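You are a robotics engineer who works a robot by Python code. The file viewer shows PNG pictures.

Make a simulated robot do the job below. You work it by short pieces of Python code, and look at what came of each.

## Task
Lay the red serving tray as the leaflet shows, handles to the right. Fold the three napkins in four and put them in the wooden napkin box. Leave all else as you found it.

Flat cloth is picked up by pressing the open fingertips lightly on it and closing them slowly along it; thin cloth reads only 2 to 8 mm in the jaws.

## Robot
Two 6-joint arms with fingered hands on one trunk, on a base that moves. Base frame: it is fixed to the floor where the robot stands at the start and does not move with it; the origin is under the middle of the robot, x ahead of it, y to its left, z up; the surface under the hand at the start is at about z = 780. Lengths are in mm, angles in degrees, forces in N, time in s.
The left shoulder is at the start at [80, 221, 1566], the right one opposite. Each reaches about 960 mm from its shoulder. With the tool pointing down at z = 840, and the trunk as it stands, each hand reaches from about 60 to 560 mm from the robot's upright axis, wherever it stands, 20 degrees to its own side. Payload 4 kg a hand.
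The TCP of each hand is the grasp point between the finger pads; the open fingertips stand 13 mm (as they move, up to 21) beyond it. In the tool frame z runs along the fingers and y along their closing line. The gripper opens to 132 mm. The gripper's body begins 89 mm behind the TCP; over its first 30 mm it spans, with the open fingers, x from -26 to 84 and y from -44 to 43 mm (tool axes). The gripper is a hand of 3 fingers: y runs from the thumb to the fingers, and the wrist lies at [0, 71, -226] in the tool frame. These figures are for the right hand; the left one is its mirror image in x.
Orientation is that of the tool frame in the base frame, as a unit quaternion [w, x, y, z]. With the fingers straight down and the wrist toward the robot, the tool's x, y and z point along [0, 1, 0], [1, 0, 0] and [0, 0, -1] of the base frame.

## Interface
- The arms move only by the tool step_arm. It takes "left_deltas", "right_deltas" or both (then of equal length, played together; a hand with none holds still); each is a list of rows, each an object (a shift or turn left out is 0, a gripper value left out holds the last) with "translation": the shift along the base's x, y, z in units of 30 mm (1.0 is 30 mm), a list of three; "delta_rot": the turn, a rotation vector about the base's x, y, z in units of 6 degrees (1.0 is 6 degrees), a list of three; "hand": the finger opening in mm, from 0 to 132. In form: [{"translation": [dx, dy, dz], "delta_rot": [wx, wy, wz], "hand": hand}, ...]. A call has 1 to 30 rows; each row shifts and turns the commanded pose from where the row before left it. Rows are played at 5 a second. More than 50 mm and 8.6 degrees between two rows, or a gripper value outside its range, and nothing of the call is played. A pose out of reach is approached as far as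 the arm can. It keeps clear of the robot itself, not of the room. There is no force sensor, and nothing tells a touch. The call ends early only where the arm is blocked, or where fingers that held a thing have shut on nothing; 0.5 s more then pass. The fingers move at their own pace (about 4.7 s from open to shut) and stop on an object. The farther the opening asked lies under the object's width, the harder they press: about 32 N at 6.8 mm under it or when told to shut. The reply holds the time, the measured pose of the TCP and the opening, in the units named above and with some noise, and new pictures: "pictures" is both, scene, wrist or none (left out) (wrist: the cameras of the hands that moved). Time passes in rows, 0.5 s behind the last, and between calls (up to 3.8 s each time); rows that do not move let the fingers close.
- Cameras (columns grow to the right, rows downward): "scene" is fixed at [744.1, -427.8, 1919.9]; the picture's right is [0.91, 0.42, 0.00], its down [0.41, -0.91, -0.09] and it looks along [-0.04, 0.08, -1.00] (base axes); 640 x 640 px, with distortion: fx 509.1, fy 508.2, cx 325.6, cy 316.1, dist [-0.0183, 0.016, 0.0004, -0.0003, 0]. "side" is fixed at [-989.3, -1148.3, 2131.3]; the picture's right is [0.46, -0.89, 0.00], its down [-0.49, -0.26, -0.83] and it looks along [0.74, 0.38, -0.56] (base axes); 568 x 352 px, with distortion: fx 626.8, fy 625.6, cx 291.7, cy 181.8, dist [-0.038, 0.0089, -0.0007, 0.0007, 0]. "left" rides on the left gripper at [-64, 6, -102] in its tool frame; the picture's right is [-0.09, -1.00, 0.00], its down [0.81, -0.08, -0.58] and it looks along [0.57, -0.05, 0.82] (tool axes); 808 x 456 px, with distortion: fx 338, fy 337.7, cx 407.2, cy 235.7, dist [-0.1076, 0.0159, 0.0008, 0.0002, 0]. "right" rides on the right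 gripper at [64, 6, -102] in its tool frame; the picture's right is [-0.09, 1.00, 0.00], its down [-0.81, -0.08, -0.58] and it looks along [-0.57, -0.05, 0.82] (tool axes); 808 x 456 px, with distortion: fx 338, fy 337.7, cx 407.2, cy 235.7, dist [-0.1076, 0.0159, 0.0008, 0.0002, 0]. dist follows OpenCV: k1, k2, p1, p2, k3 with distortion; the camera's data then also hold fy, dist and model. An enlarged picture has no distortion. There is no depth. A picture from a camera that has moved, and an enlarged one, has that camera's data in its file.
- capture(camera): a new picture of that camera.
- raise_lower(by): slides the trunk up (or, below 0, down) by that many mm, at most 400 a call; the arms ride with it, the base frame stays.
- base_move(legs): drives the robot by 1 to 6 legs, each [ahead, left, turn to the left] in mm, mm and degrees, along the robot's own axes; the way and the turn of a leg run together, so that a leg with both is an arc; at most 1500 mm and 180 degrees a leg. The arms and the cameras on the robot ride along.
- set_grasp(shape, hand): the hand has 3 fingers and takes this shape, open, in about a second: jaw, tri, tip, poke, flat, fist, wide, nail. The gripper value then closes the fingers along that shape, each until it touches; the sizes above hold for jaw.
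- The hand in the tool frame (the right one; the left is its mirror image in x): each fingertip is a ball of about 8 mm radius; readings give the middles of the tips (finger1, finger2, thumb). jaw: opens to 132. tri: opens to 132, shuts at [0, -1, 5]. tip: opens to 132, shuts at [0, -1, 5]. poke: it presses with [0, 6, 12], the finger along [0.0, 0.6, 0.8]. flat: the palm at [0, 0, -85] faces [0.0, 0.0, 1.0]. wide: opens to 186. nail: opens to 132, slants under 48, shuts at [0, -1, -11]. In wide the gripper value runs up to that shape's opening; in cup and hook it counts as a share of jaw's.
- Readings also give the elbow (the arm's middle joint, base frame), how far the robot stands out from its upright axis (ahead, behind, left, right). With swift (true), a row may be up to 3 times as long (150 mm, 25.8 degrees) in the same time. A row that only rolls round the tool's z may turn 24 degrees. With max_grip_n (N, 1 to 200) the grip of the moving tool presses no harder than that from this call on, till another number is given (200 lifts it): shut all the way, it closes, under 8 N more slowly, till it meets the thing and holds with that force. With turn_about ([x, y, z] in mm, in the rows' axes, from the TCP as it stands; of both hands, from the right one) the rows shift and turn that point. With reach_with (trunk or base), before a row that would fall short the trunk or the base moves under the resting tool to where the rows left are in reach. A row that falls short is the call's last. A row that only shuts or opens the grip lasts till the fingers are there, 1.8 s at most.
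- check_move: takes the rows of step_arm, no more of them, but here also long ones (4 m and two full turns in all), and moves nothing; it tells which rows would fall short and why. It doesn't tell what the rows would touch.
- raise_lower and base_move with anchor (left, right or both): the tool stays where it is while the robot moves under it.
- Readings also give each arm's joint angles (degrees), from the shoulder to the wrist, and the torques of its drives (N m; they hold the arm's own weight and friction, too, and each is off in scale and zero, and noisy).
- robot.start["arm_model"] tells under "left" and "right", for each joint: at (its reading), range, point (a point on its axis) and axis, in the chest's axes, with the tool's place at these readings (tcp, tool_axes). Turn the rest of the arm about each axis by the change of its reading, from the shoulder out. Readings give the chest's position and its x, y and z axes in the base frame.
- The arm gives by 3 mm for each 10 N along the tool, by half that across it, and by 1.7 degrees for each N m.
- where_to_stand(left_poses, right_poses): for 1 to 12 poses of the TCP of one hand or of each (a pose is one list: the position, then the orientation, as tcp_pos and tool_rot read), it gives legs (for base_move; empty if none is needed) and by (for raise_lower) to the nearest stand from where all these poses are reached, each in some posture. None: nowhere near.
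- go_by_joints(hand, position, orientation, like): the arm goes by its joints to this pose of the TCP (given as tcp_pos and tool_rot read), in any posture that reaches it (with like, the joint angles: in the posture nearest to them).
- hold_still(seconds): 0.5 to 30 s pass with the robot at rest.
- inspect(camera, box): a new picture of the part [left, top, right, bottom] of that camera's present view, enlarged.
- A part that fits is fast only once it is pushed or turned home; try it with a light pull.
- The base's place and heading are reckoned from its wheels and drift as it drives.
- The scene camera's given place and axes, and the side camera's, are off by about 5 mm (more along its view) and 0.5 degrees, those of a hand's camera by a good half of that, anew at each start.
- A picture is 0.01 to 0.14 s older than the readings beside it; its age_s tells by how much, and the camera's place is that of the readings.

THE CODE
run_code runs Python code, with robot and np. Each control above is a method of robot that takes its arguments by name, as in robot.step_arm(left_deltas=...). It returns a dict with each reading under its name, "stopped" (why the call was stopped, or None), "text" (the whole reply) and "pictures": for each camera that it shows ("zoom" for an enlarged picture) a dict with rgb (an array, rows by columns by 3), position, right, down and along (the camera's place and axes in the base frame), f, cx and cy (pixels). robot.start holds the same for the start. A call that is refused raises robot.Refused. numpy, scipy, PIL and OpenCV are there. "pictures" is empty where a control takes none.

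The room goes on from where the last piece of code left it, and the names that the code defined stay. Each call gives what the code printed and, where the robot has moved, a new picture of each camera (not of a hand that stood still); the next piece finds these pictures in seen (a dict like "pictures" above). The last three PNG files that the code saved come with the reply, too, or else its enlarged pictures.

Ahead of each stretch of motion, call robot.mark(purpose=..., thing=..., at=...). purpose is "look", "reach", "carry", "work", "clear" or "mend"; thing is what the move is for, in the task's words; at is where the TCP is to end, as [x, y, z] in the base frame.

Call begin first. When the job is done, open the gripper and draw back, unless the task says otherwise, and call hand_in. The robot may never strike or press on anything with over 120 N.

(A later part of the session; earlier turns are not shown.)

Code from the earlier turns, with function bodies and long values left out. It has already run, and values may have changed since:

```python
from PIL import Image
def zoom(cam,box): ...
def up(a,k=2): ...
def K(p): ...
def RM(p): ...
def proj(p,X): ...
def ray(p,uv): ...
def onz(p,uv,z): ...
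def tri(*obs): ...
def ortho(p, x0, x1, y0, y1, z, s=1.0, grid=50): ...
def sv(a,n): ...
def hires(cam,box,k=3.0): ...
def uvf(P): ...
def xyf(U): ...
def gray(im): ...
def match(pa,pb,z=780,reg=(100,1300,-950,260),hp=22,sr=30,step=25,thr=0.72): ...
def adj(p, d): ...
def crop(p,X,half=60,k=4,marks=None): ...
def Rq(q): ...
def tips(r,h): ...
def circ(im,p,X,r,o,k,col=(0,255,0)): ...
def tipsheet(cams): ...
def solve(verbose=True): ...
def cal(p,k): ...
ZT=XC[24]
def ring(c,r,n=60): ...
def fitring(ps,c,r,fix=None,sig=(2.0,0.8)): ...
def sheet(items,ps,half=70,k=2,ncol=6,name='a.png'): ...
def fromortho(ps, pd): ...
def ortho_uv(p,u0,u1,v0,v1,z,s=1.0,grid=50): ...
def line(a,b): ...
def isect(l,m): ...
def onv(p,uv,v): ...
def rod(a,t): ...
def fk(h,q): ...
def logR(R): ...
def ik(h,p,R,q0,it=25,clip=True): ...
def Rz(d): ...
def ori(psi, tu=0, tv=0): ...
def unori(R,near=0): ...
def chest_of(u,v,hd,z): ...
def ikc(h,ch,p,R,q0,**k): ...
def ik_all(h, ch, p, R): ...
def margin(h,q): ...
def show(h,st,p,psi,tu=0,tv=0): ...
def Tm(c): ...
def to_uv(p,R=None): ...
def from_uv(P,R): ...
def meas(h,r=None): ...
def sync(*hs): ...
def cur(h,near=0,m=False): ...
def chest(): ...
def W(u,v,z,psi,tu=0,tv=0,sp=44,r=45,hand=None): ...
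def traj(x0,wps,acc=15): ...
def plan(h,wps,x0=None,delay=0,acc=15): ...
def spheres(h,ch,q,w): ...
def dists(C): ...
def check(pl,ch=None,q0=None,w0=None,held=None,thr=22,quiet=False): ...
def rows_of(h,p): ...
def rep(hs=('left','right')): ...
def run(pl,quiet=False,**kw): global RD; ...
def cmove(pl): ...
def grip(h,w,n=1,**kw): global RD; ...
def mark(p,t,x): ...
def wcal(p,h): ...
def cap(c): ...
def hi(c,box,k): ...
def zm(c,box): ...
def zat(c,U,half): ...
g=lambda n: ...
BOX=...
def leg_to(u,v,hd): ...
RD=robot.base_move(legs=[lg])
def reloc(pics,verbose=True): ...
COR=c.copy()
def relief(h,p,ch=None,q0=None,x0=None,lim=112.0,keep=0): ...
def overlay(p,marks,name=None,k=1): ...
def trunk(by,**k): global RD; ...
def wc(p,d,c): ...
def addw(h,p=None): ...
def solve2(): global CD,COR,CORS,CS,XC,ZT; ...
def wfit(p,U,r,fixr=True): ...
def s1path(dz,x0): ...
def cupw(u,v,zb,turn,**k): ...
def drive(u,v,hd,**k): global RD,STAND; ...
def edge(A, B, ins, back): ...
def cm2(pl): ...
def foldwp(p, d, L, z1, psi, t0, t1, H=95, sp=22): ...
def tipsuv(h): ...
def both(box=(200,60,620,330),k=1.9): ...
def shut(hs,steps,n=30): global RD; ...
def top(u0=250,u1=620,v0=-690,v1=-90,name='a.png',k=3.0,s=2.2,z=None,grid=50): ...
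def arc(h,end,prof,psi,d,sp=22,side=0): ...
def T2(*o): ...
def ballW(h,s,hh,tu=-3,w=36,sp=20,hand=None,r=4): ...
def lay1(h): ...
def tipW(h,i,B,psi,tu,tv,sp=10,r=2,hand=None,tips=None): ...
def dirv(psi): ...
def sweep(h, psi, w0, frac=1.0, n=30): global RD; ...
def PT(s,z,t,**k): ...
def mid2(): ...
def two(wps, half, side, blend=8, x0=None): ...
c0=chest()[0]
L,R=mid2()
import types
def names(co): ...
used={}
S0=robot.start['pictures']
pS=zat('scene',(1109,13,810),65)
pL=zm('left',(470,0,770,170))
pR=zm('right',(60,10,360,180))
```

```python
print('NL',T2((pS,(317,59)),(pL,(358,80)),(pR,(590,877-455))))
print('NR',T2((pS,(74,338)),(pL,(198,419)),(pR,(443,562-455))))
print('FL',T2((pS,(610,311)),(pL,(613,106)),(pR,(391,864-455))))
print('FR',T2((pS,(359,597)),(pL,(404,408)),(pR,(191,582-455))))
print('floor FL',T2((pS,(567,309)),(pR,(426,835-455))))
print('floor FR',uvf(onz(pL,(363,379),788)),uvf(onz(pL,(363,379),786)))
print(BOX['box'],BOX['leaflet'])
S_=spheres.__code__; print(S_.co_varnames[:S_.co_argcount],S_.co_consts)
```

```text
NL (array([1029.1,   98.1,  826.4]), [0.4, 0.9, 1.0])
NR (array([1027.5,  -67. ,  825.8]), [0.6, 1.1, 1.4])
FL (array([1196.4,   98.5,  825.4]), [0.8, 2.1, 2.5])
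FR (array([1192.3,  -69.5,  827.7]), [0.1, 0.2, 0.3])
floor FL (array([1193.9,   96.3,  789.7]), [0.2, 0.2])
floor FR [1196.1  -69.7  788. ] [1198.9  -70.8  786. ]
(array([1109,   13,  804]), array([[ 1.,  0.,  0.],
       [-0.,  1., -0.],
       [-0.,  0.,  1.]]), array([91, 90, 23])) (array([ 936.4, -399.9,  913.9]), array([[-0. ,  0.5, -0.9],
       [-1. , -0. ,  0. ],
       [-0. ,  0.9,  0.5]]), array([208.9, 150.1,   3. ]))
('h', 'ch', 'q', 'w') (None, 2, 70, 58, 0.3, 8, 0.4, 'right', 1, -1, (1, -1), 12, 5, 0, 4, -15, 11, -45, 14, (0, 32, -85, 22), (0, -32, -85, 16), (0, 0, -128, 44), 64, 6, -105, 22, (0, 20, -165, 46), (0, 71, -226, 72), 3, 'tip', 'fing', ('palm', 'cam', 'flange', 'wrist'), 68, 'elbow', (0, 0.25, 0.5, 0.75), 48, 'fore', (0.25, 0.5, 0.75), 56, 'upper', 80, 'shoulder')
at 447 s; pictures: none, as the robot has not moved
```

```python
BOX.pop('box',None); I3=np.eye(3)
BOX['bN']=(np.array([1024.8,15,804]),I3,np.array([3.5,90,22])); BOX['bF']=(np.array([1197.5,15,804]),I3,np.array([3.5,90,22]))
BOX['bL']=(np.array([1111,101.5,804]),I3,np.array([90,3.5,22])); BOX['bR']=(np.array([1111,-71.5,804]),I3,np.array([90,3.5,22])); BOX['bB']=(np.array([1111,15,785.7]),I3,np.array([90,90,3.8]))
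TZ=1175; by=TZ-chest()[0][2]
up_=two([W(900,12,1150,0,28,0,sp=44,r=80),W(1165,15,962-by,0,38,0,sp=36)],42.5,8.5)
check(up_); cm2(up_)
ch2=chest_of(228.9,10.5,-0.3,TZ)
x0=tuple(up_[h][-1][0]+[0,0,by,0,0,0] for h in ('left','right'))
dn=two([W(1172,15,912,0,38,0,sp=14,r=8),W(1150,15,888,0,36,0,sp=10,r=8),W(1074,15,828,0,25,0,sp=10)],42.5,8.5,x0=x0)
q0={h:ik_all(h,ch2,x0[i][:3],ori(*x0[i][3:]))[0] for i,h in enumerate(('left','right'))}; print(q0)
check(dn,ch=ch2,q0=q0,thr=45)
```

```text
left rows 16 ik err 0.0 margin 12 @9 [-15, 36, 86, -13, -50, -160] max step 9 end [-12, 60, 48, -16, -31, -157]
right rows 16 ik err 0.0 margin 12 @9 [-16, 37, 85, -13, -50, -160] max step 9 end [-13, 61, 46, -17, -30, -155]
  near: {} arms (-4, 'wrist', 'wrist', 14)
every row is in reach
left fingertips at the last pose, as now bent (base frame): [[1132.0, -273.0, 1271.0], [1124.0, -295.0, 1274.0], [1135.0, -285.0, 1280.0]]
right fingertips at the last pose, as now bent (base frame): [[1100.0, -375.0, 1268.0], [1106.0, -352.0, 1273.0], [1109.0, -367.0, 1280.0]]
{'left': array([ -12.3,   59.5,   49.3,  -15.4,  -31.7, -157.1]), 'right': array([ -13.3,   60.4,   47.4,  -16.6,  -30.8, -155.7])}
left rows 18 ik err 0.0 margin 12 @17 [-13, 44, 64, -10, -43, -160] max step 2 end [-13, 44, 64, -10, -43, -160]
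right rows 18 ik err 0.0 margin 13 @17 [-14, 44, 63, -11, -43, -159] max step 2 end [-14, 44, 63, -11, -43, -159]
  near: {'l:jug': (37, 'elbow', 17), 'l:pot': (12, 'elbow', 17), 'l:potk': (23, 'upper', 17), 'l:potb': (35, 'elbow', 17), 'l:poth': (16, 'elbow', 17), 'l:table': (27, 'tip', 17), 'l:bN': (2, 'fing', 17), 'l:bL': (16, 'fing', 17), 'l:bB': (20, 'tip', 17), 'r:table': (27, 'tip', 17), 'r:bN': (1, 'fing', 17), 'r:bR': (16, 'fing', 17), 'r:bB': (19, 'tip', 17)} arms (-4, 'wrist', 'wrist', 0)
at 447 s; pictures: scene, side
```

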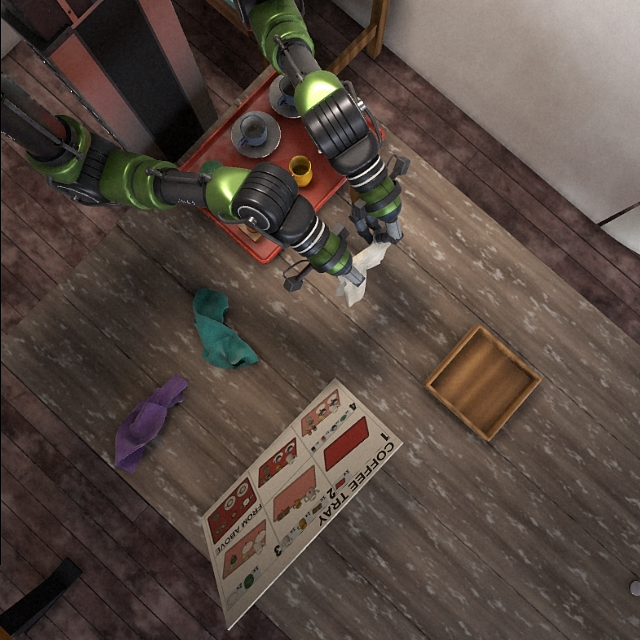

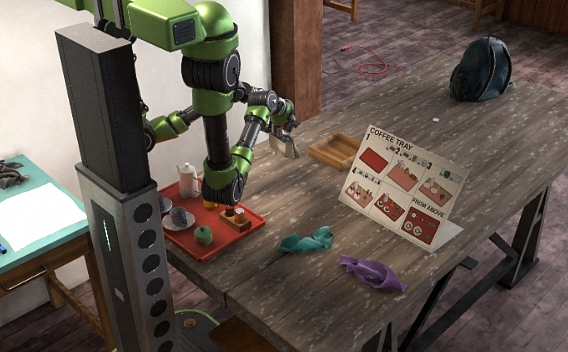

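```python
for TZ in (1205,1225,1245):
  for l0,l1 in ((44,22),(48,22)):
    by=TZ-chest()[0][2]; ch2=chest_of(228.9,10.5,-0.3,TZ)
    x0=(np.array([1165,57.5,962,-180,l0,-10.5]),np.array([1165,-27.5,962,180,l0,10.5]))
    dn=two([W(1172,15,912,0,l0,0,sp=14,r=8),W(1150,15,888,0,l0-3,0,sp=10,r=8),W(1076,15,829,0,l1,0,sp=10)],42.5,10.5,x0=x0)
    try:
        q0={h:ik_all(h,ch2,x0[i][:3],ori(*x0[i][3:]))[0] for i,h in enumerate(('left','right'))}
        print(TZ,l0,min(np.round(q0['right'])[2],99)); check(dn,ch=ch2,q0=q0,thr=45)
    except Exception as e: print(TZ,l0,'-')
```

```text
1205 44 50.0
left rows 18 ik err 0.0 margin 11 @17 [-12, 45, 58, -7, -41, -161] max step 3 end [-12, 45, 58, -7, -41, -161]
right rows 18 ik err 0.0 margin 12 @17 [-13, 45, 57, -8, -40, -160] max step 4 end [-13, 45, 57, -8, -40, -160]
  near: {'l:pot': (33, 'elbow', 17), 'l:potk': (38, 'elbow', 17), 'l:poth': (44, 'elbow', 17), 'l:table': (28, 'tip', 17), 'l:bN': (4, 'fing', 17), 'l:bL': (16, 'fing', 17), 'l:bB': (21, 'tip', 17), 'r:table': (28, 'tip', 17), 'r:bN': (3, 'fing', 17), 'r:bR': (16, 'fing', 17), 'r:bB': (20, 'tip', 17)} arms (6, 'wrist', 'wrist', 0)
1205 48 52.0
left rows 20 ik err 0.0 margin 11 @19 [-12, 45, 58, -7, -41, -161] max step 6 end [-12, 45, 58, -7, -41, -161]
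right rows 20 ik err 0.0 margin 12 @19 [-13, 45, 57, -8, -40, -160] max step 7 end [-13, 45, 57, -8, -40, -160]
  near: {'l:pot': (33, 'elbow', 19), 'l:potk': (38, 'elbow', 19), 'l:poth': (44, 'elbow', 19), 'l:table': (28, 'tip', 19), 'l:bN': (4, 'fing', 19), 'l:bL': (16, 'fing', 19), 'l:bB': (21, 'tip', 19), 'r:table': (28, 'tip', 19), 'r:bN': (3, 'fing', 19), 'r:bR': (16, 'fing', 19), 'r:bB': (20, 'tip', 19)} arms (4, 'wrist', 'wrist', 3)
1225 44 48.0
left rows 18 ik err 0.0 margin 12 @17 [-12, 44, 56, -8, -38, -160] max step 5 end [-12, 44, 56, -8, -38, -160]
right rows 18 ik err 0.0 margin 13 @17 [-13, 45, 54, -8, -37, -159] max step 7 end [-13, 45, 54, -8, -37, -159]
  near: {'l:table': (28, 'tip', 17), 'l:bN': (4, 'fing', 17), 'l:bL': (16, 'fing', 17), 'l:bB': (21, 'tip', 17), 'r:table': (28, 'tip', 17), 'r:bN': (3, 'fing', 17), 'r:bR': (16, 'fing', 17), 'r:bB': (20, 'tip', 17)} arms (6, 'wrist', 'wrist', 0)
1225 48 49.0
left rows 20 ik err 0.0 margin 12 @19 [-12, 44, 56, -8, -38, -160] max step 9 end [-12, 44, 56, -8, -38, -160]
right rows 20 ik err 0.0 margin 13 @19 [-13, 45, 54, -8, -37, -159] max step 11 end [-13, 45, 54, -8, -37, -159]
  near: {'l:table': (28, 'tip', 19), 'l:bN': (4, 'fing', 19), 'l:bL': (16, 'fing', 19), 'l:bB': (21, 'tip', 19), 'r:table': (28, 'tip', 19), 'r:bN': (3, 'fing', 19), 'r:bR': (16, 'fing', 19), 'r:bB': (20, 'tip', 19)} arms (4, 'wrist', 'wrist', 3)
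1245 44 45.0
left rows 18 ik err 0.0 margin 13 @17 [-12, 44, 53, -8, -35, -159] max step 10 end [-12, 44, 53, -8, -35, -159]
right rows 18 ik err 0.0 margin 14 @17 [-13, 45, 51, -9, -34, -158] max step 13 end [-13, 45, 51, -9, -34, -158]
  near: {'l:table': (28, 'tip', 17), 'l:bN': (4, 'fing', 17), 'l:bL': (16, 'fing', 17), 'l:bB': (21, 'tip', 17), 'r:table': (28, 'tip', 17), 'r:bN': (3, 'fing', 17), 'r:bR': (16, 'fing', 17), 'r:bB': (20, 'tip', 17)} arms (6, 'wrist', 'wrist', 0)
1245 48 47.0
left rows 20 ik err 0.0 margin 13 @19 [-12, 44, 53, -8, -35, -159] max step 16 end [-12, 44, 53, -8, -35, -159]
right rows 20 ik err 0.0 margin 14 @19 [-13, 45, 51, -9, -34, -158] max step 17 end [-13, 45, 51, -9, -34, -158]
  near: {'l:table': (28, 'tip', 19), 'l:bN': (4, 'fing', 19), 'l:bL': (16, 'fing', 19), 'l:bB': (21, 'tip', 19), 'r:table': (28, 'tip', 19), 'r:bN': (3, 'fing', 19), 'r:bR': (16, 'fing', 19), 'r:bB': (20, 'tip', 19)} arms (4, 'wrist', 'wrist', 3)
at 447 s; pictures: none, as the robot has not moved
```

```python
TZ=1222; by=TZ-chest()[0][2]
up_=two([W(900,12,1130,0,30,0,sp=44,r=80),W(1160,15,962-by,0,42,0,sp=36)],42.5,10)
check(up_); mark('carry','beige napkin',(1076,15,829)); run(up_)
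trunk(by); print(RD['left_elbow'] if 'left_elbow' in RD else '')
pS=zat('scene',(1130,13,880),75); sv(pS['rgb'],'a.png'); both((150,0,700,310)); sv(np.array(Image.open('a.png')),'c.png'); sv(pS['rgb'],'a.png'); sv(zat('side',(1140,15,880),30)['rgb'],'b.png')
```

```text
left rows 15 ik err 0.0 margin 14 @8 [-15, 30, 88, -14, -43, -158] max step 9 end [-12, 54, 50, -20, -23, -151]
right rows 15 ik err 0.0 margin 15 @7 [-17, 26, 93, -14, -46, -157] max step 9 end [-13, 55, 48, -22, -22, -149]
  near: {} arms (4, 'wrist', 'wrist', 14)
left [1160.7   55.6 1230.2 -180.    42.1  -10.1] off [ 0.7 -1.9  0.1 -0.   0.1 -0.1] w 4.0 q [-12, 53, 53, -19, -24, -153]
right [1160.7  -27.5 1230.   180.2   42.     9.9] off [ 0.7 -0.  -0.1  0.2 -0.  -0.1] w 5.9 q [-14, 54, 51, -21, -24, -151]
t 450.4 chest z 1490.1 stopped None
left [1159.5   55.8  963.2  180.    42.1  -10.1] off [0. 0. 0. 0. 0. 0.] w 4.0 q [-12, 53, 54, -19, -24, -153]
right [1160.   -27.7  962.9 -179.8   42.     9.9] off [0. 0. 0. 0. 0. 0.] w 5.9 q [-14, 54, 51, -21, -24, -151]
t 454.2 chest z 1222.2 stopped None
[639.0, -28.0, 1025.0]
at 454 s; pictures: scene, right, left, side, c.png, a.png, b.png
```

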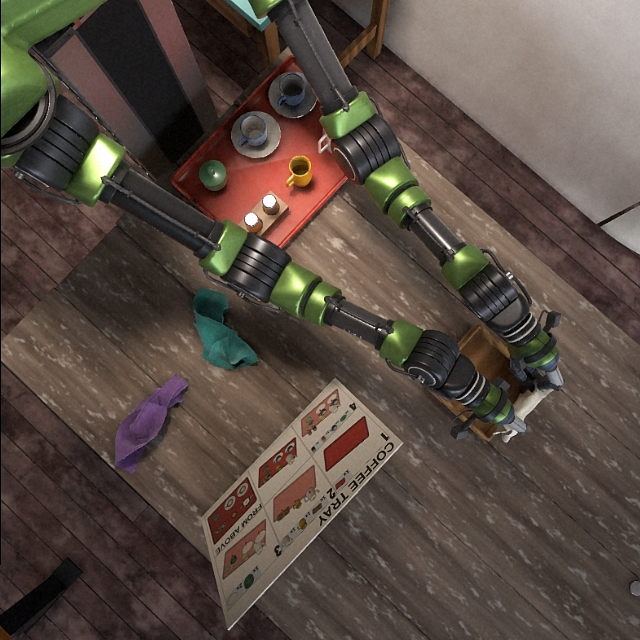

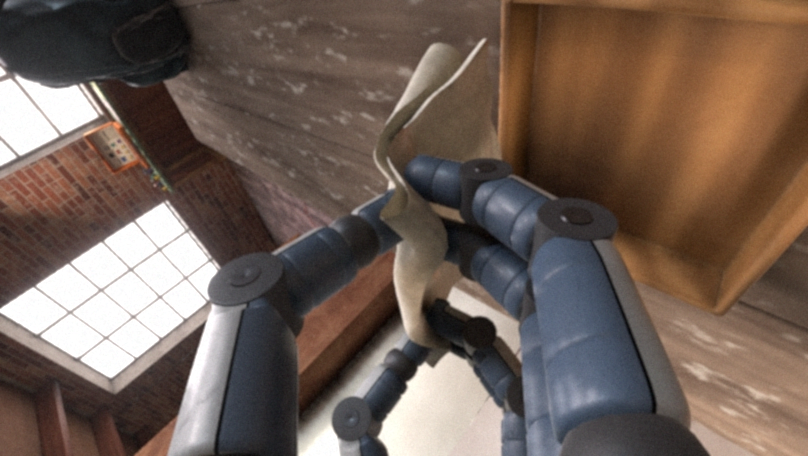

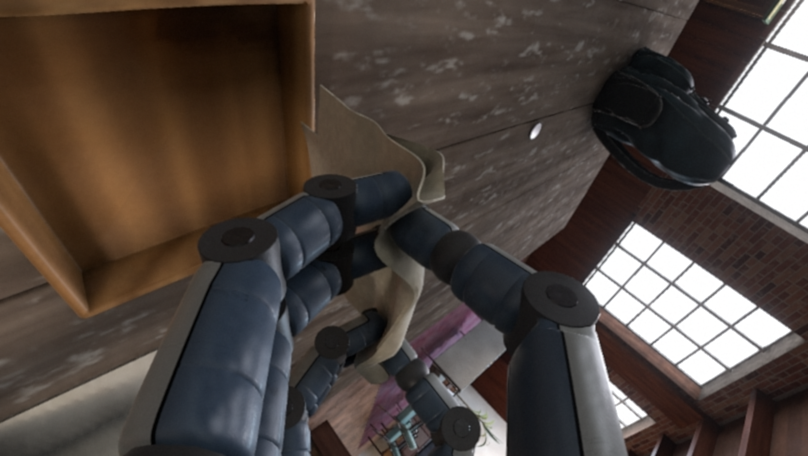

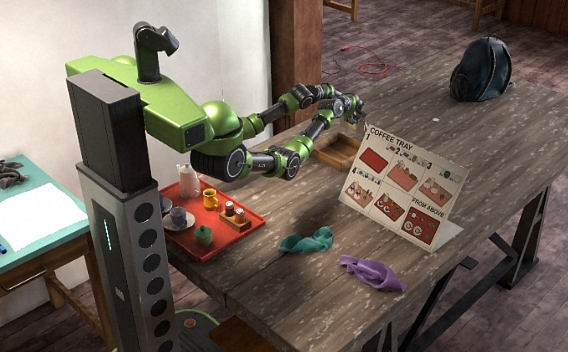

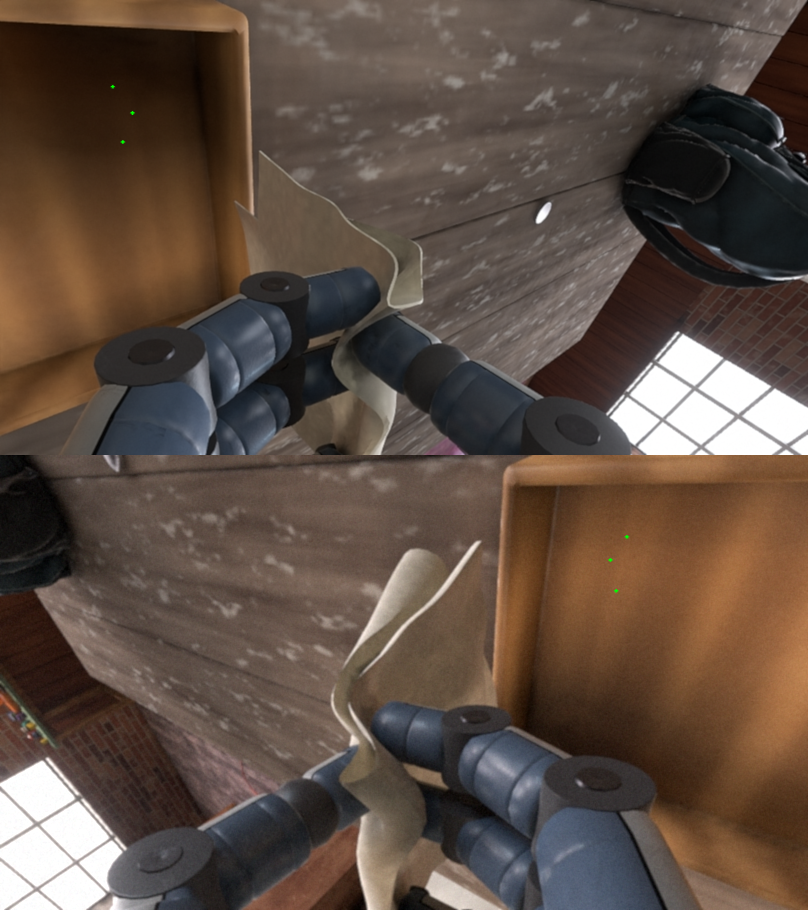

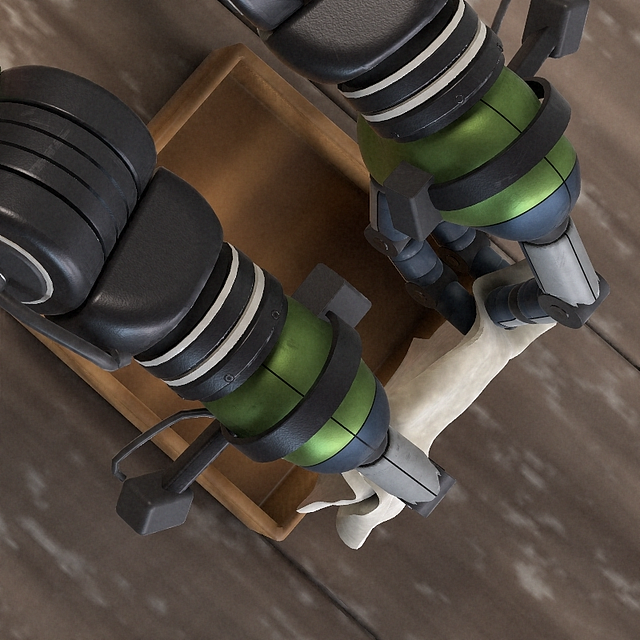

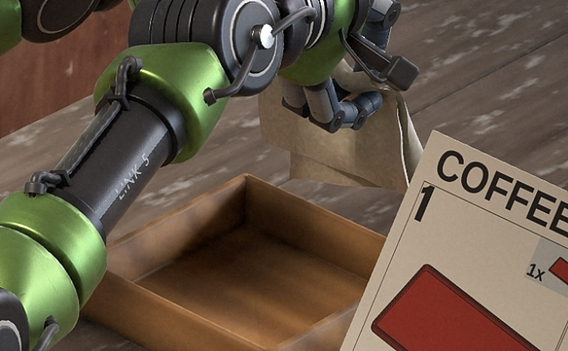

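```python
pR=zm('right',(150,0,700,310)); pL=zm('left',(150,0,700,310)); pD=zat('side',(1140,15,880),30)
print('near R',T2((pR,(480,87)),(pS,(297,511))),'far R',T2((pR,(425,95)),(pS,(353,549))))
print('near L',T2((pL,(260,151)),(pD,(261,147))),'far L',T2((pL,(236,202)),(pD,(291,178))))
```

```text
near R (array([1178.9,  -62.1,  874.7]), [1.3, 1.3]) far R (array([1215.6,  -54.7,  859.1]), [2.8, 2.8])
near L (array([1178.8,   69.5,  869.5]), [2.4, 2.4]) far L (array([1177. ,   41.2,  854.7]), [0.3, 0.3])
at 454 s; pictures: 783_zoom.png, 784_zoom.png, 785_zoom.png
```

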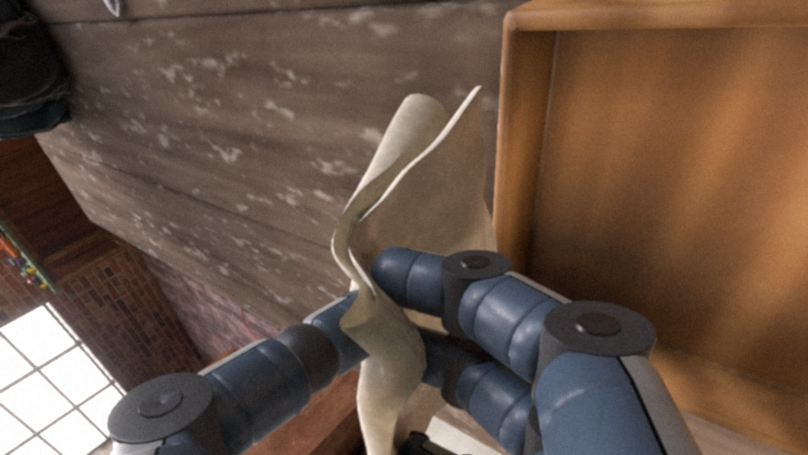

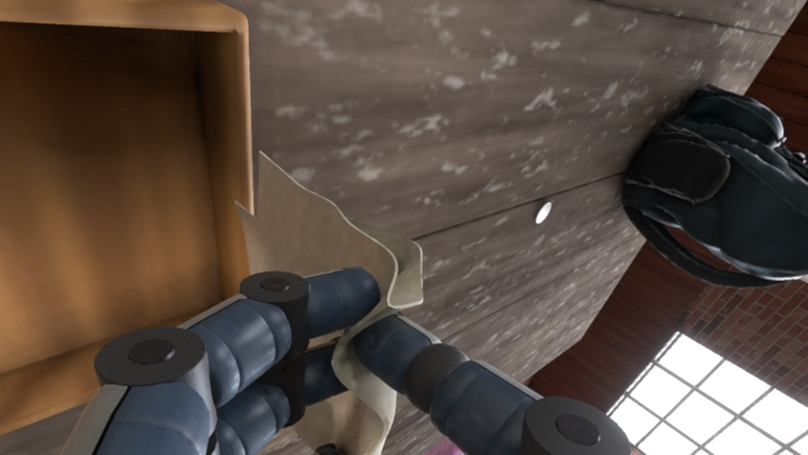

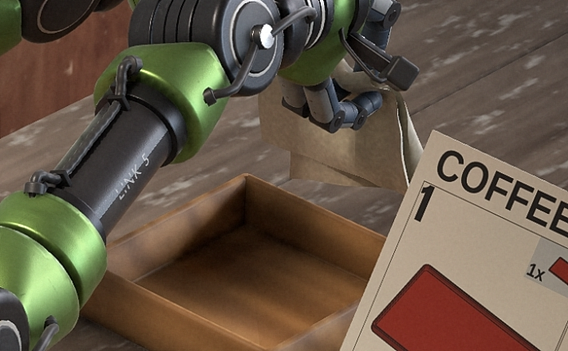

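```python
dn=two([W(1130,22,942,0,40,0,sp=14,r=6),W(1134,22,912,0,38,0,sp=10,r=5),W(1158,22,897,0,38,0,sp=8,r=3),W(1135,22,872,0,33,0,sp=8,r=8),W(1100,22,848,0,27,0,sp=8)],42.5,10)
check(dn,thr=35); cm2(dn); run(dn)
sv(zat('scene',(1120,13,820),75)['rgb'],'b.png'); both((150,0,700,310)); sv(zat('side',(1120,15,830),26)['rgb'],'c.png')
```

```text
left rows 20 ik err 0.0 margin 12 @19 [-12, 46, 54, -10, -33, -160] max step 4 end [-12, 46, 54, -10, -33, -160]
right rows 20 ik err 0.0 margin 16 @19 [-14, 48, 50, -13, -32, -156] max step 4 end [-14, 48, 50, -13, -32, -156]
  near: {'l:bN': (18, 'fing', 19), 'l:bL': (17, 'fing', 19), 'r:bN': (18, 'fing', 19), 'r:bR': (28, 'fing', 19)} arms (3, 'wrist', 'wrist', 0)
every row is in reach
left fingertips at the last pose, as now bent (base frame): [[1072.0, -246.0, 840.0], [1063.0, -268.0, 844.0], [1076.0, -259.0, 849.0]]
right fingertips at the last pose, as now bent (base frame): [[1039.0, -349.0, 838.0], [1045.0, -327.0, 844.0], [1049.0, -341.0, 849.0]]
left [1100.1   64.1  846.5 -180.    26.9   -9.9] off [ 0.1 -0.4 -1.5  0.  -0.1  0.1] w 4.0 q [-12, 46, 55, -9, -34, -160]
right [1099.9  -20.1  846.3  179.9   27.2   10.1] off [-0.1  0.4 -1.7 -0.1  0.2  0.1] w 5.9 q [-14, 47, 52, -13, -32, -155]
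t 458.9 chest z 1222.2 stopped None
at 459 s; pictures: scene, right, left, side, b.png, a.png, c.png
```

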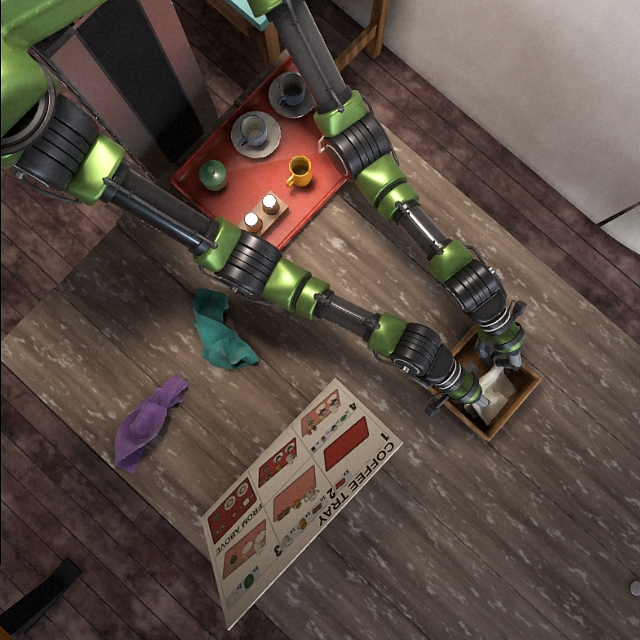

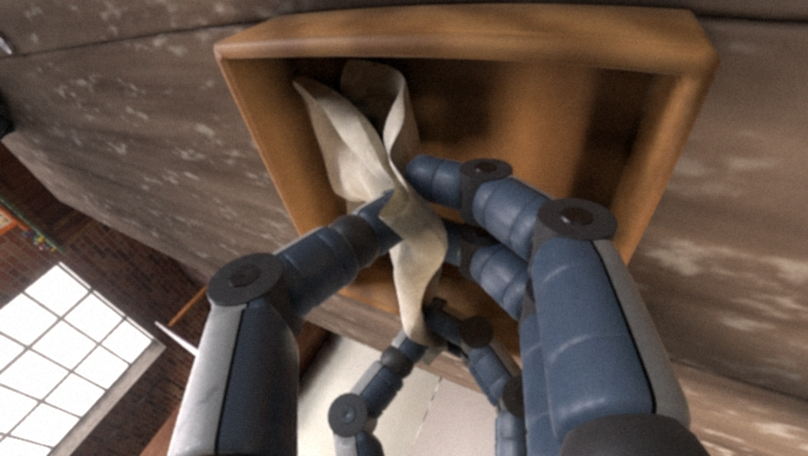

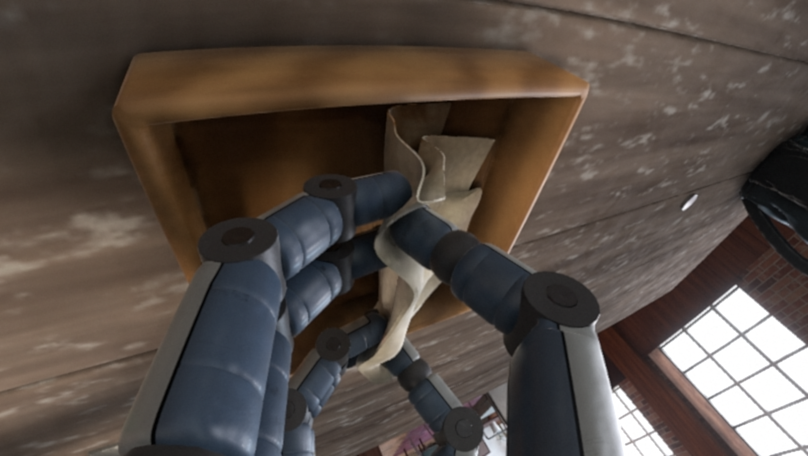

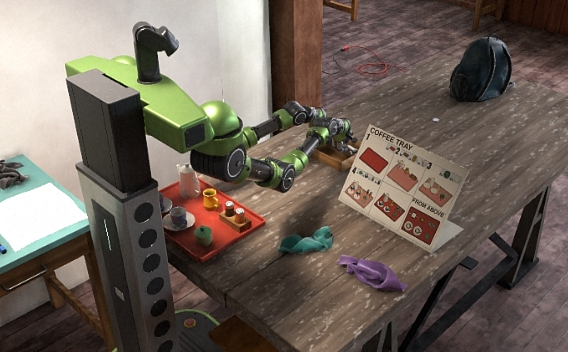

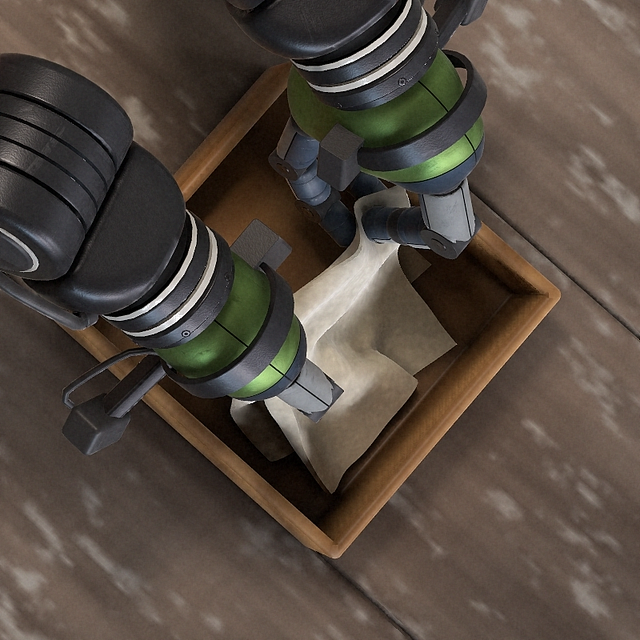

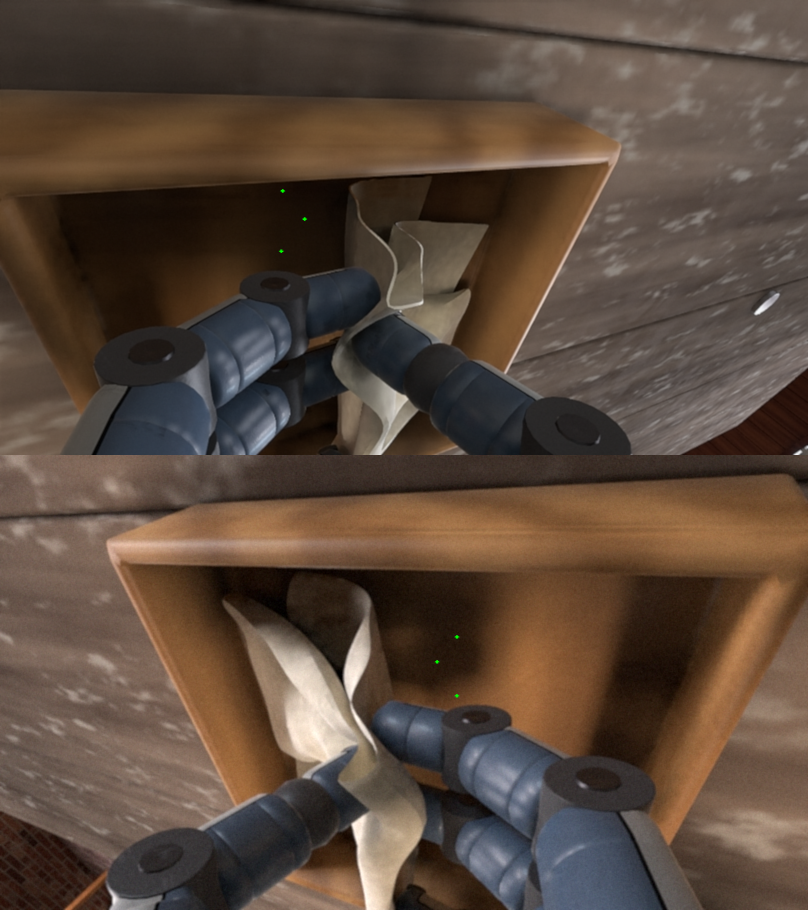

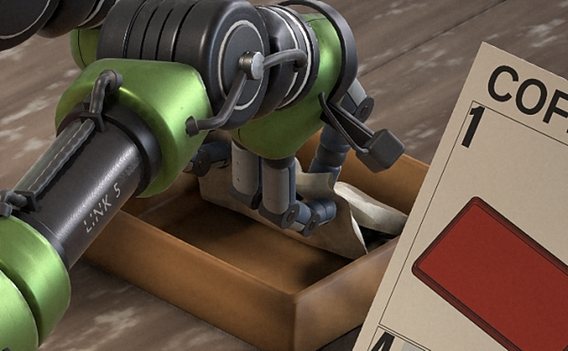

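```python
dn=two([W(1073,21,833.5,0,22,0,sp=7)],43.5,10)
check(dn,thr=45); run(dn)
sv(zat('scene',(1120,13,820),75)['rgb'],'b.png'); both((150,0,700,310))
```

```text
left rows 5 ik err 0.0 margin 11 @4 [-12, 44, 58, -7, -40, -161] max step 2 end [-12, 44, 58, -7, -40, -161]
right rows 5 ik err 0.0 margin 14 @4 [-14, 45, 55, -10, -39, -158] max step 2 end [-14, 45, 55, -10, -39, -158]
  near: {'l:pot': (38, 'elbow', 4), 'l:potk': (39, 'elbow', 4), 'l:table': (33, 'tip', 4), 'l:bN': (3, 'fing', 4), 'l:bL': (11, 'fing', 4), 'l:bB': (25, 'tip', 4), 'r:table': (33, 'tip', 4), 'r:bN': (3, 'fing', 4), 'r:bR': (22, 'fing', 4), 'r:bB': (25, 'tip', 4)} arms (11, 'wrist', 'wrist', 0)
left [1073.6   63.4  832.3  180.2   22.   -10. ] off [ 0.6 -0.7 -1.2  0.2  0.  -0. ] w 4.0 q [-12, 43, 60, -7, -40, -161]
right [1073.   -21.6  832.   179.6   22.3   10.1] off [ 0.   0.5 -1.5 -0.4  0.3  0.1] w 5.9 q [-14, 45, 57, -10, -39, -157]
t 460.4 chest z 1222.2 stopped None
at 461 s; pictures: scene, right, left, side, b.png, a.png
```

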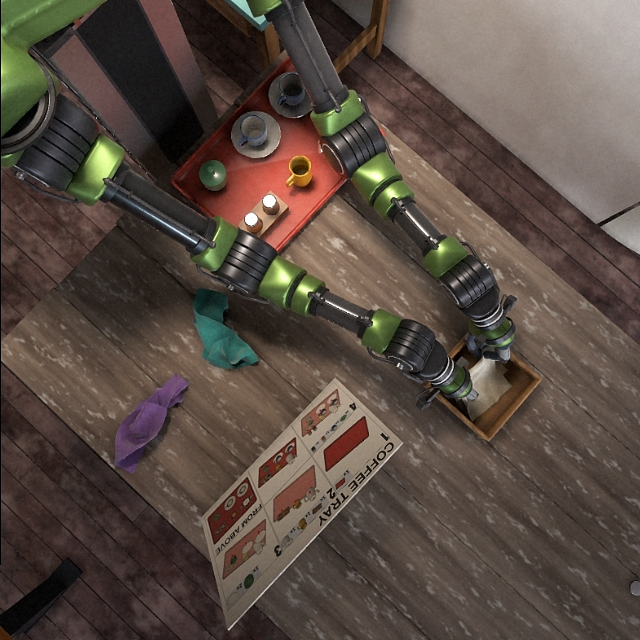

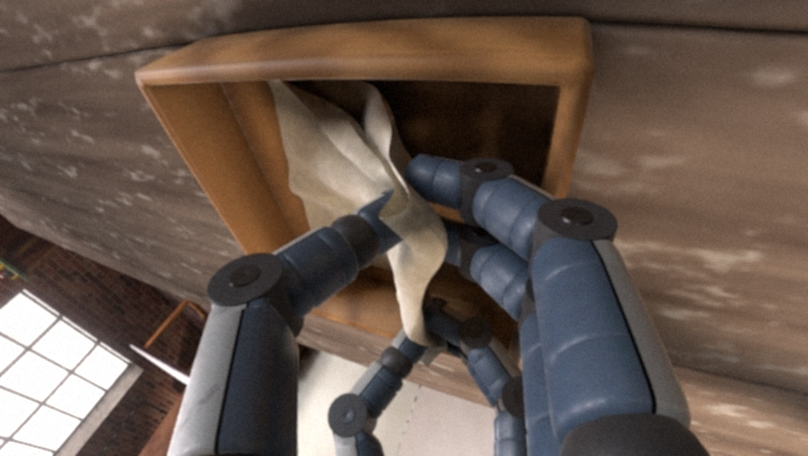

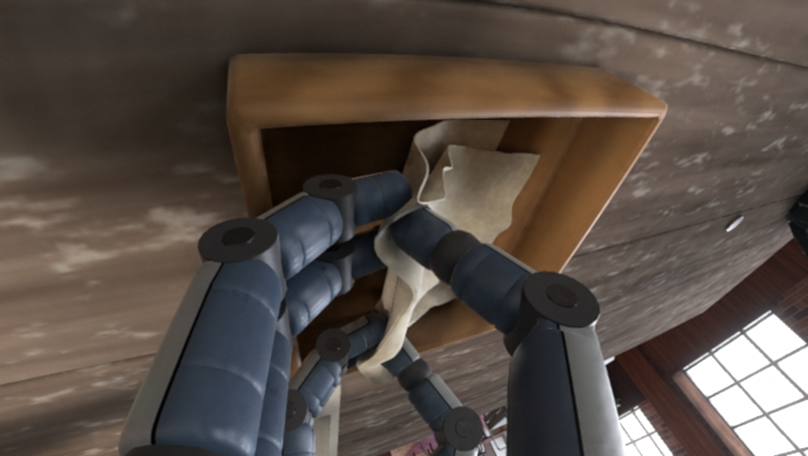

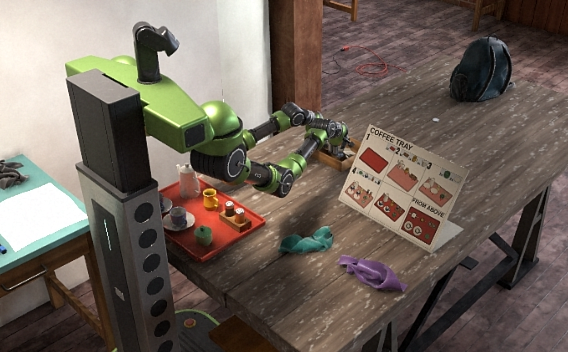

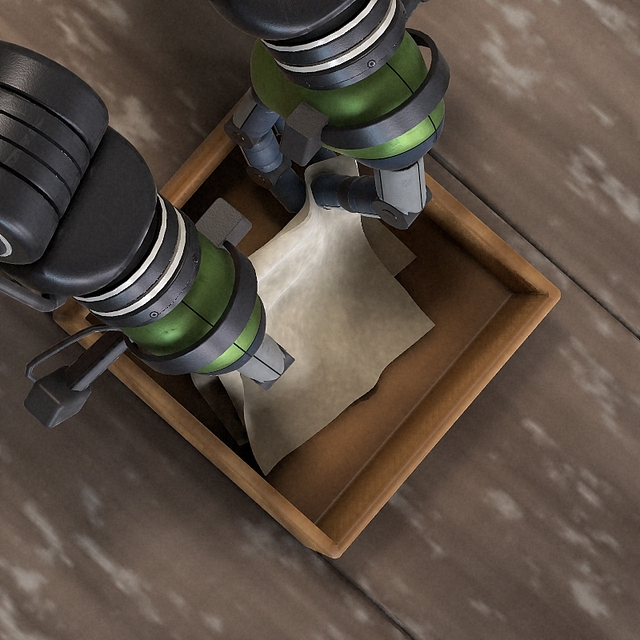

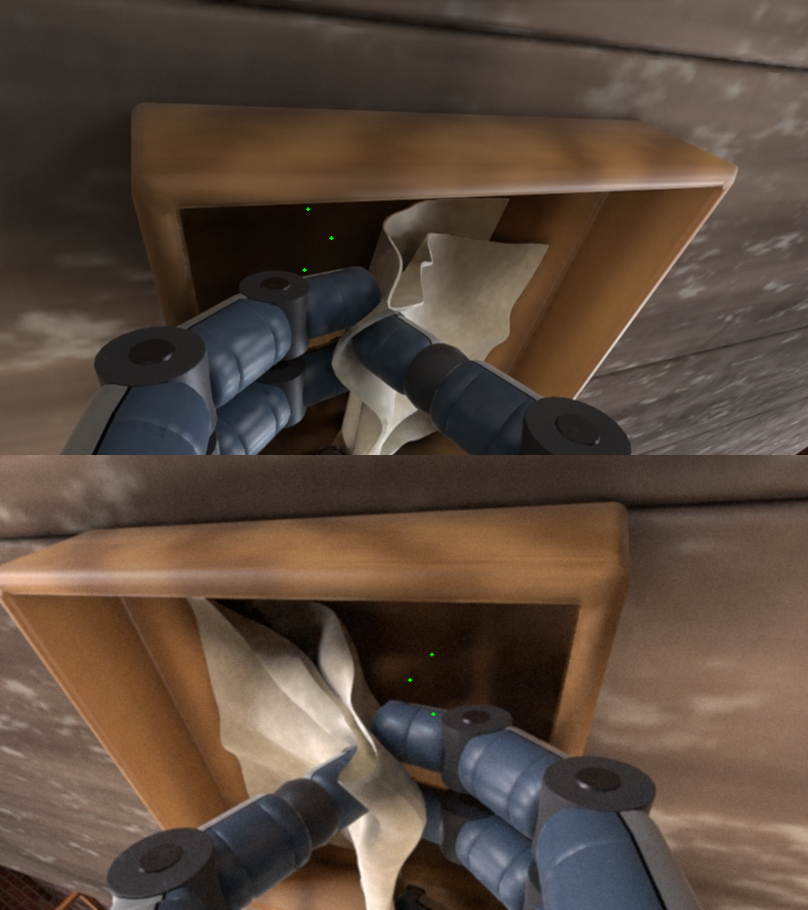

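```python
mark('clear','beige napkin',(1085,21,900))
L,R=mid2()
pl={h:[(x+np.array([du,0,dz,0,0,0]),w) for du,dz,w in ((3,2,14.),(5,3,16.),(7,4,20.),(9,5,24.),(11,5,28.),(11,5,28.))] for h,x in (('left',L),('right',R))}
run(pl)
sv(zat('scene',(1120,13,820),75)['rgb'],'b.png'); both((150,0,700,310))
```

```text
left [1084.6   64.5  837.3  180.3   22.   -10. ] off [ 0.6  0.4 -1.2  0.3  0.  -0. ] w 25.1 q [-12, 46, 56, -7, -39, -161]
right [1083.7  -22.9  837.   179.6   22.1   10.1] off [-0.3 -0.8 -1.5 -0.4  0.1  0.1] w 27.0 q [-14, 47, 54, -10, -38, -158]
t 462.4 chest z 1222.2 stopped None
at 462 s; pictures: scene, right, left, side, b.png, a.png
```

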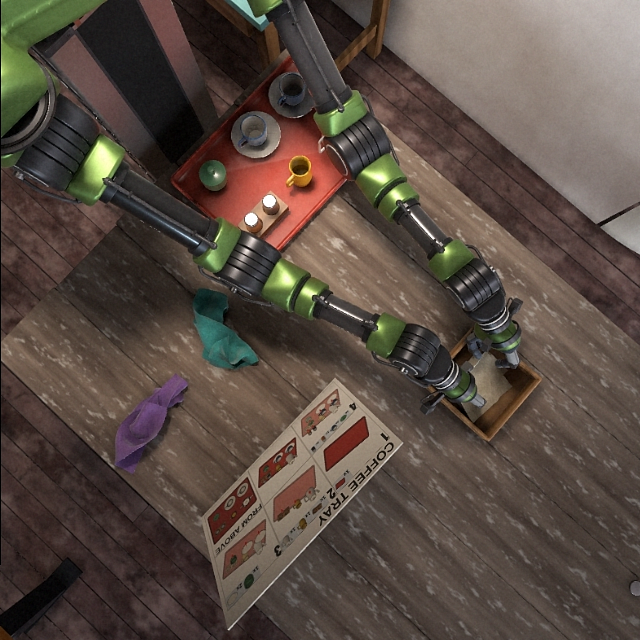

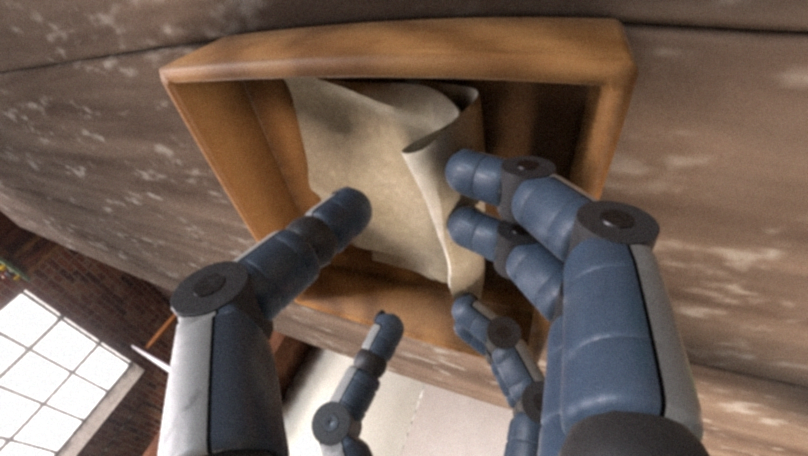

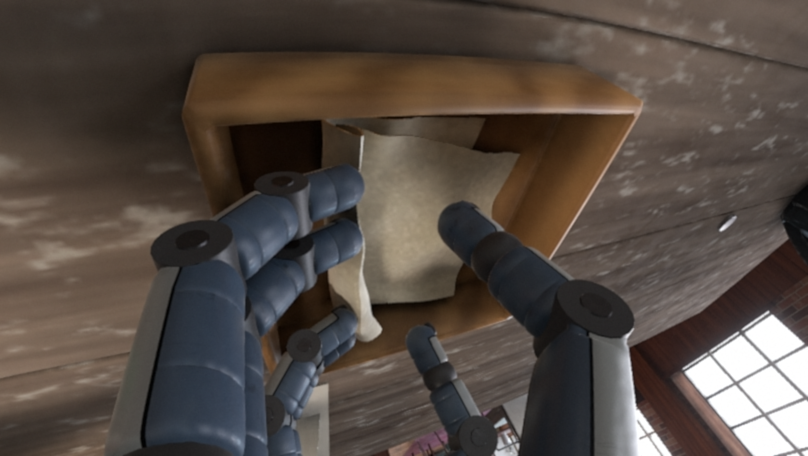

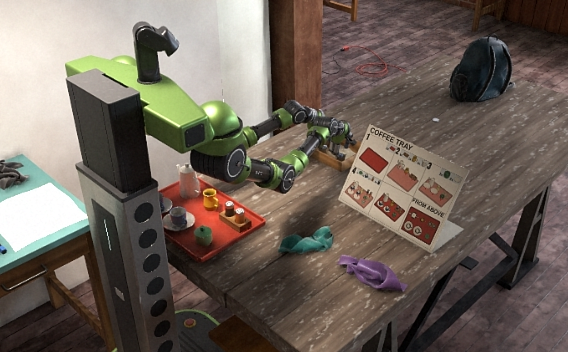

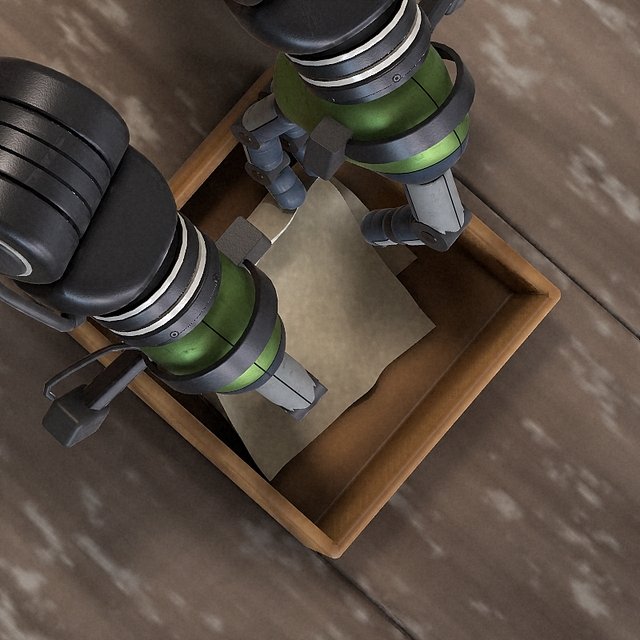

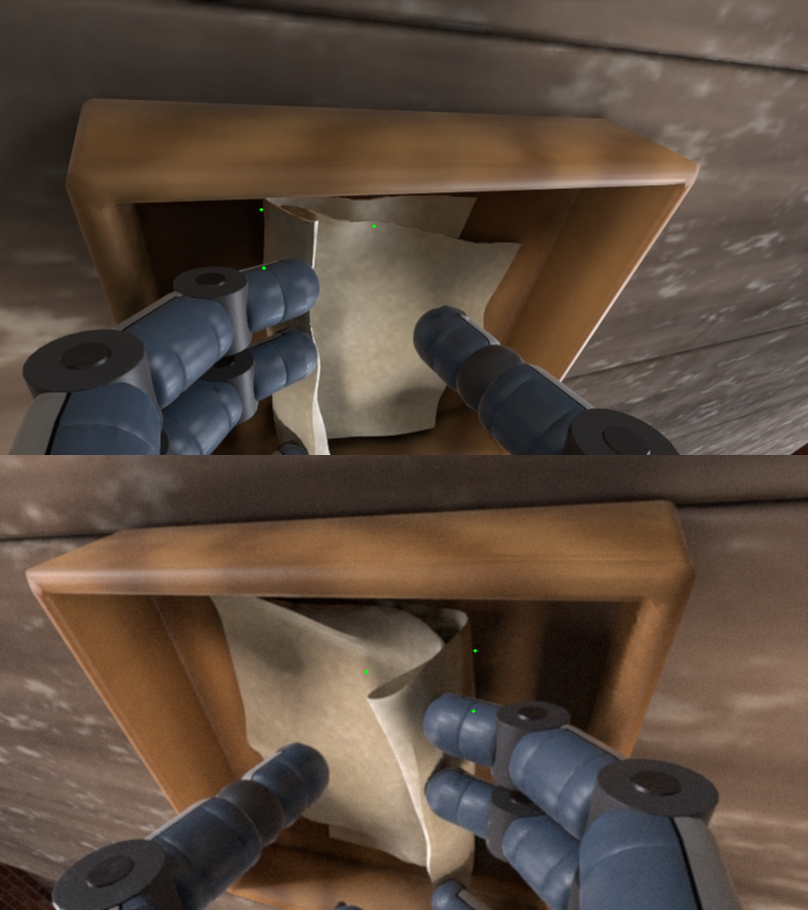

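```python
L,R=mid2()
pl={h:[(x+np.array([du,0,dz,0,0,0]),None) for du,dz in ((-1,4),(-4,10),(-9,17),(-12,26),(-12,36),(-10,44),(-8,48))] for h,x in (('left',L),('right',R))}
check(pl,thr=35); run(pl)
pS=zat('scene',(1120,13,820),75); sv(pS['rgb'],'b.png'); both((150,0,700,310)); sv(zat('side',(1100,15,810),22)['rgb'],'c.png')
```

```text
left rows 7 ik err 0.0 margin 9 @6 [-12, 46, 63, -6, -47, -163] max step 3 end [-12, 46, 63, -6, -47, -163]
right rows 7 ik err 0.0 margin 12 @6 [-14, 48, 60, -8, -46, -160] max step 3 end [-14, 48, 60, -8, -46, -160]
  near: {'l:bN': (9, 'fing', 0), 'l:bL': (14, 'fing', 0), 'l:bB': (30, 'tip', 0), 'r:bN': (9, 'fing', 0), 'r:bR': (24, 'fing', 0), 'r:bB': (30, 'tip', 0)} arms (14, 'wrist', 'wrist', 0)
left [1075.9   64.1  885.8 -179.8   22.   -10. ] off [-0.1 -0.  -0.7  0.2  0.  -0. ] w 25.1 q [-12, 46, 65, -6, -47, -162]
right [1074.8  -23.3  885.5  179.6   22.1   10.1] off [-1.2 -1.2 -1.  -0.4  0.1  0.1] w 27.0 q [-14, 46, 62, -9, -46, -159]
t 464.2 chest z 1222.2 stopped None
at 464 s; pictures: scene, right, left, side, b.png, a.png, c.png
```

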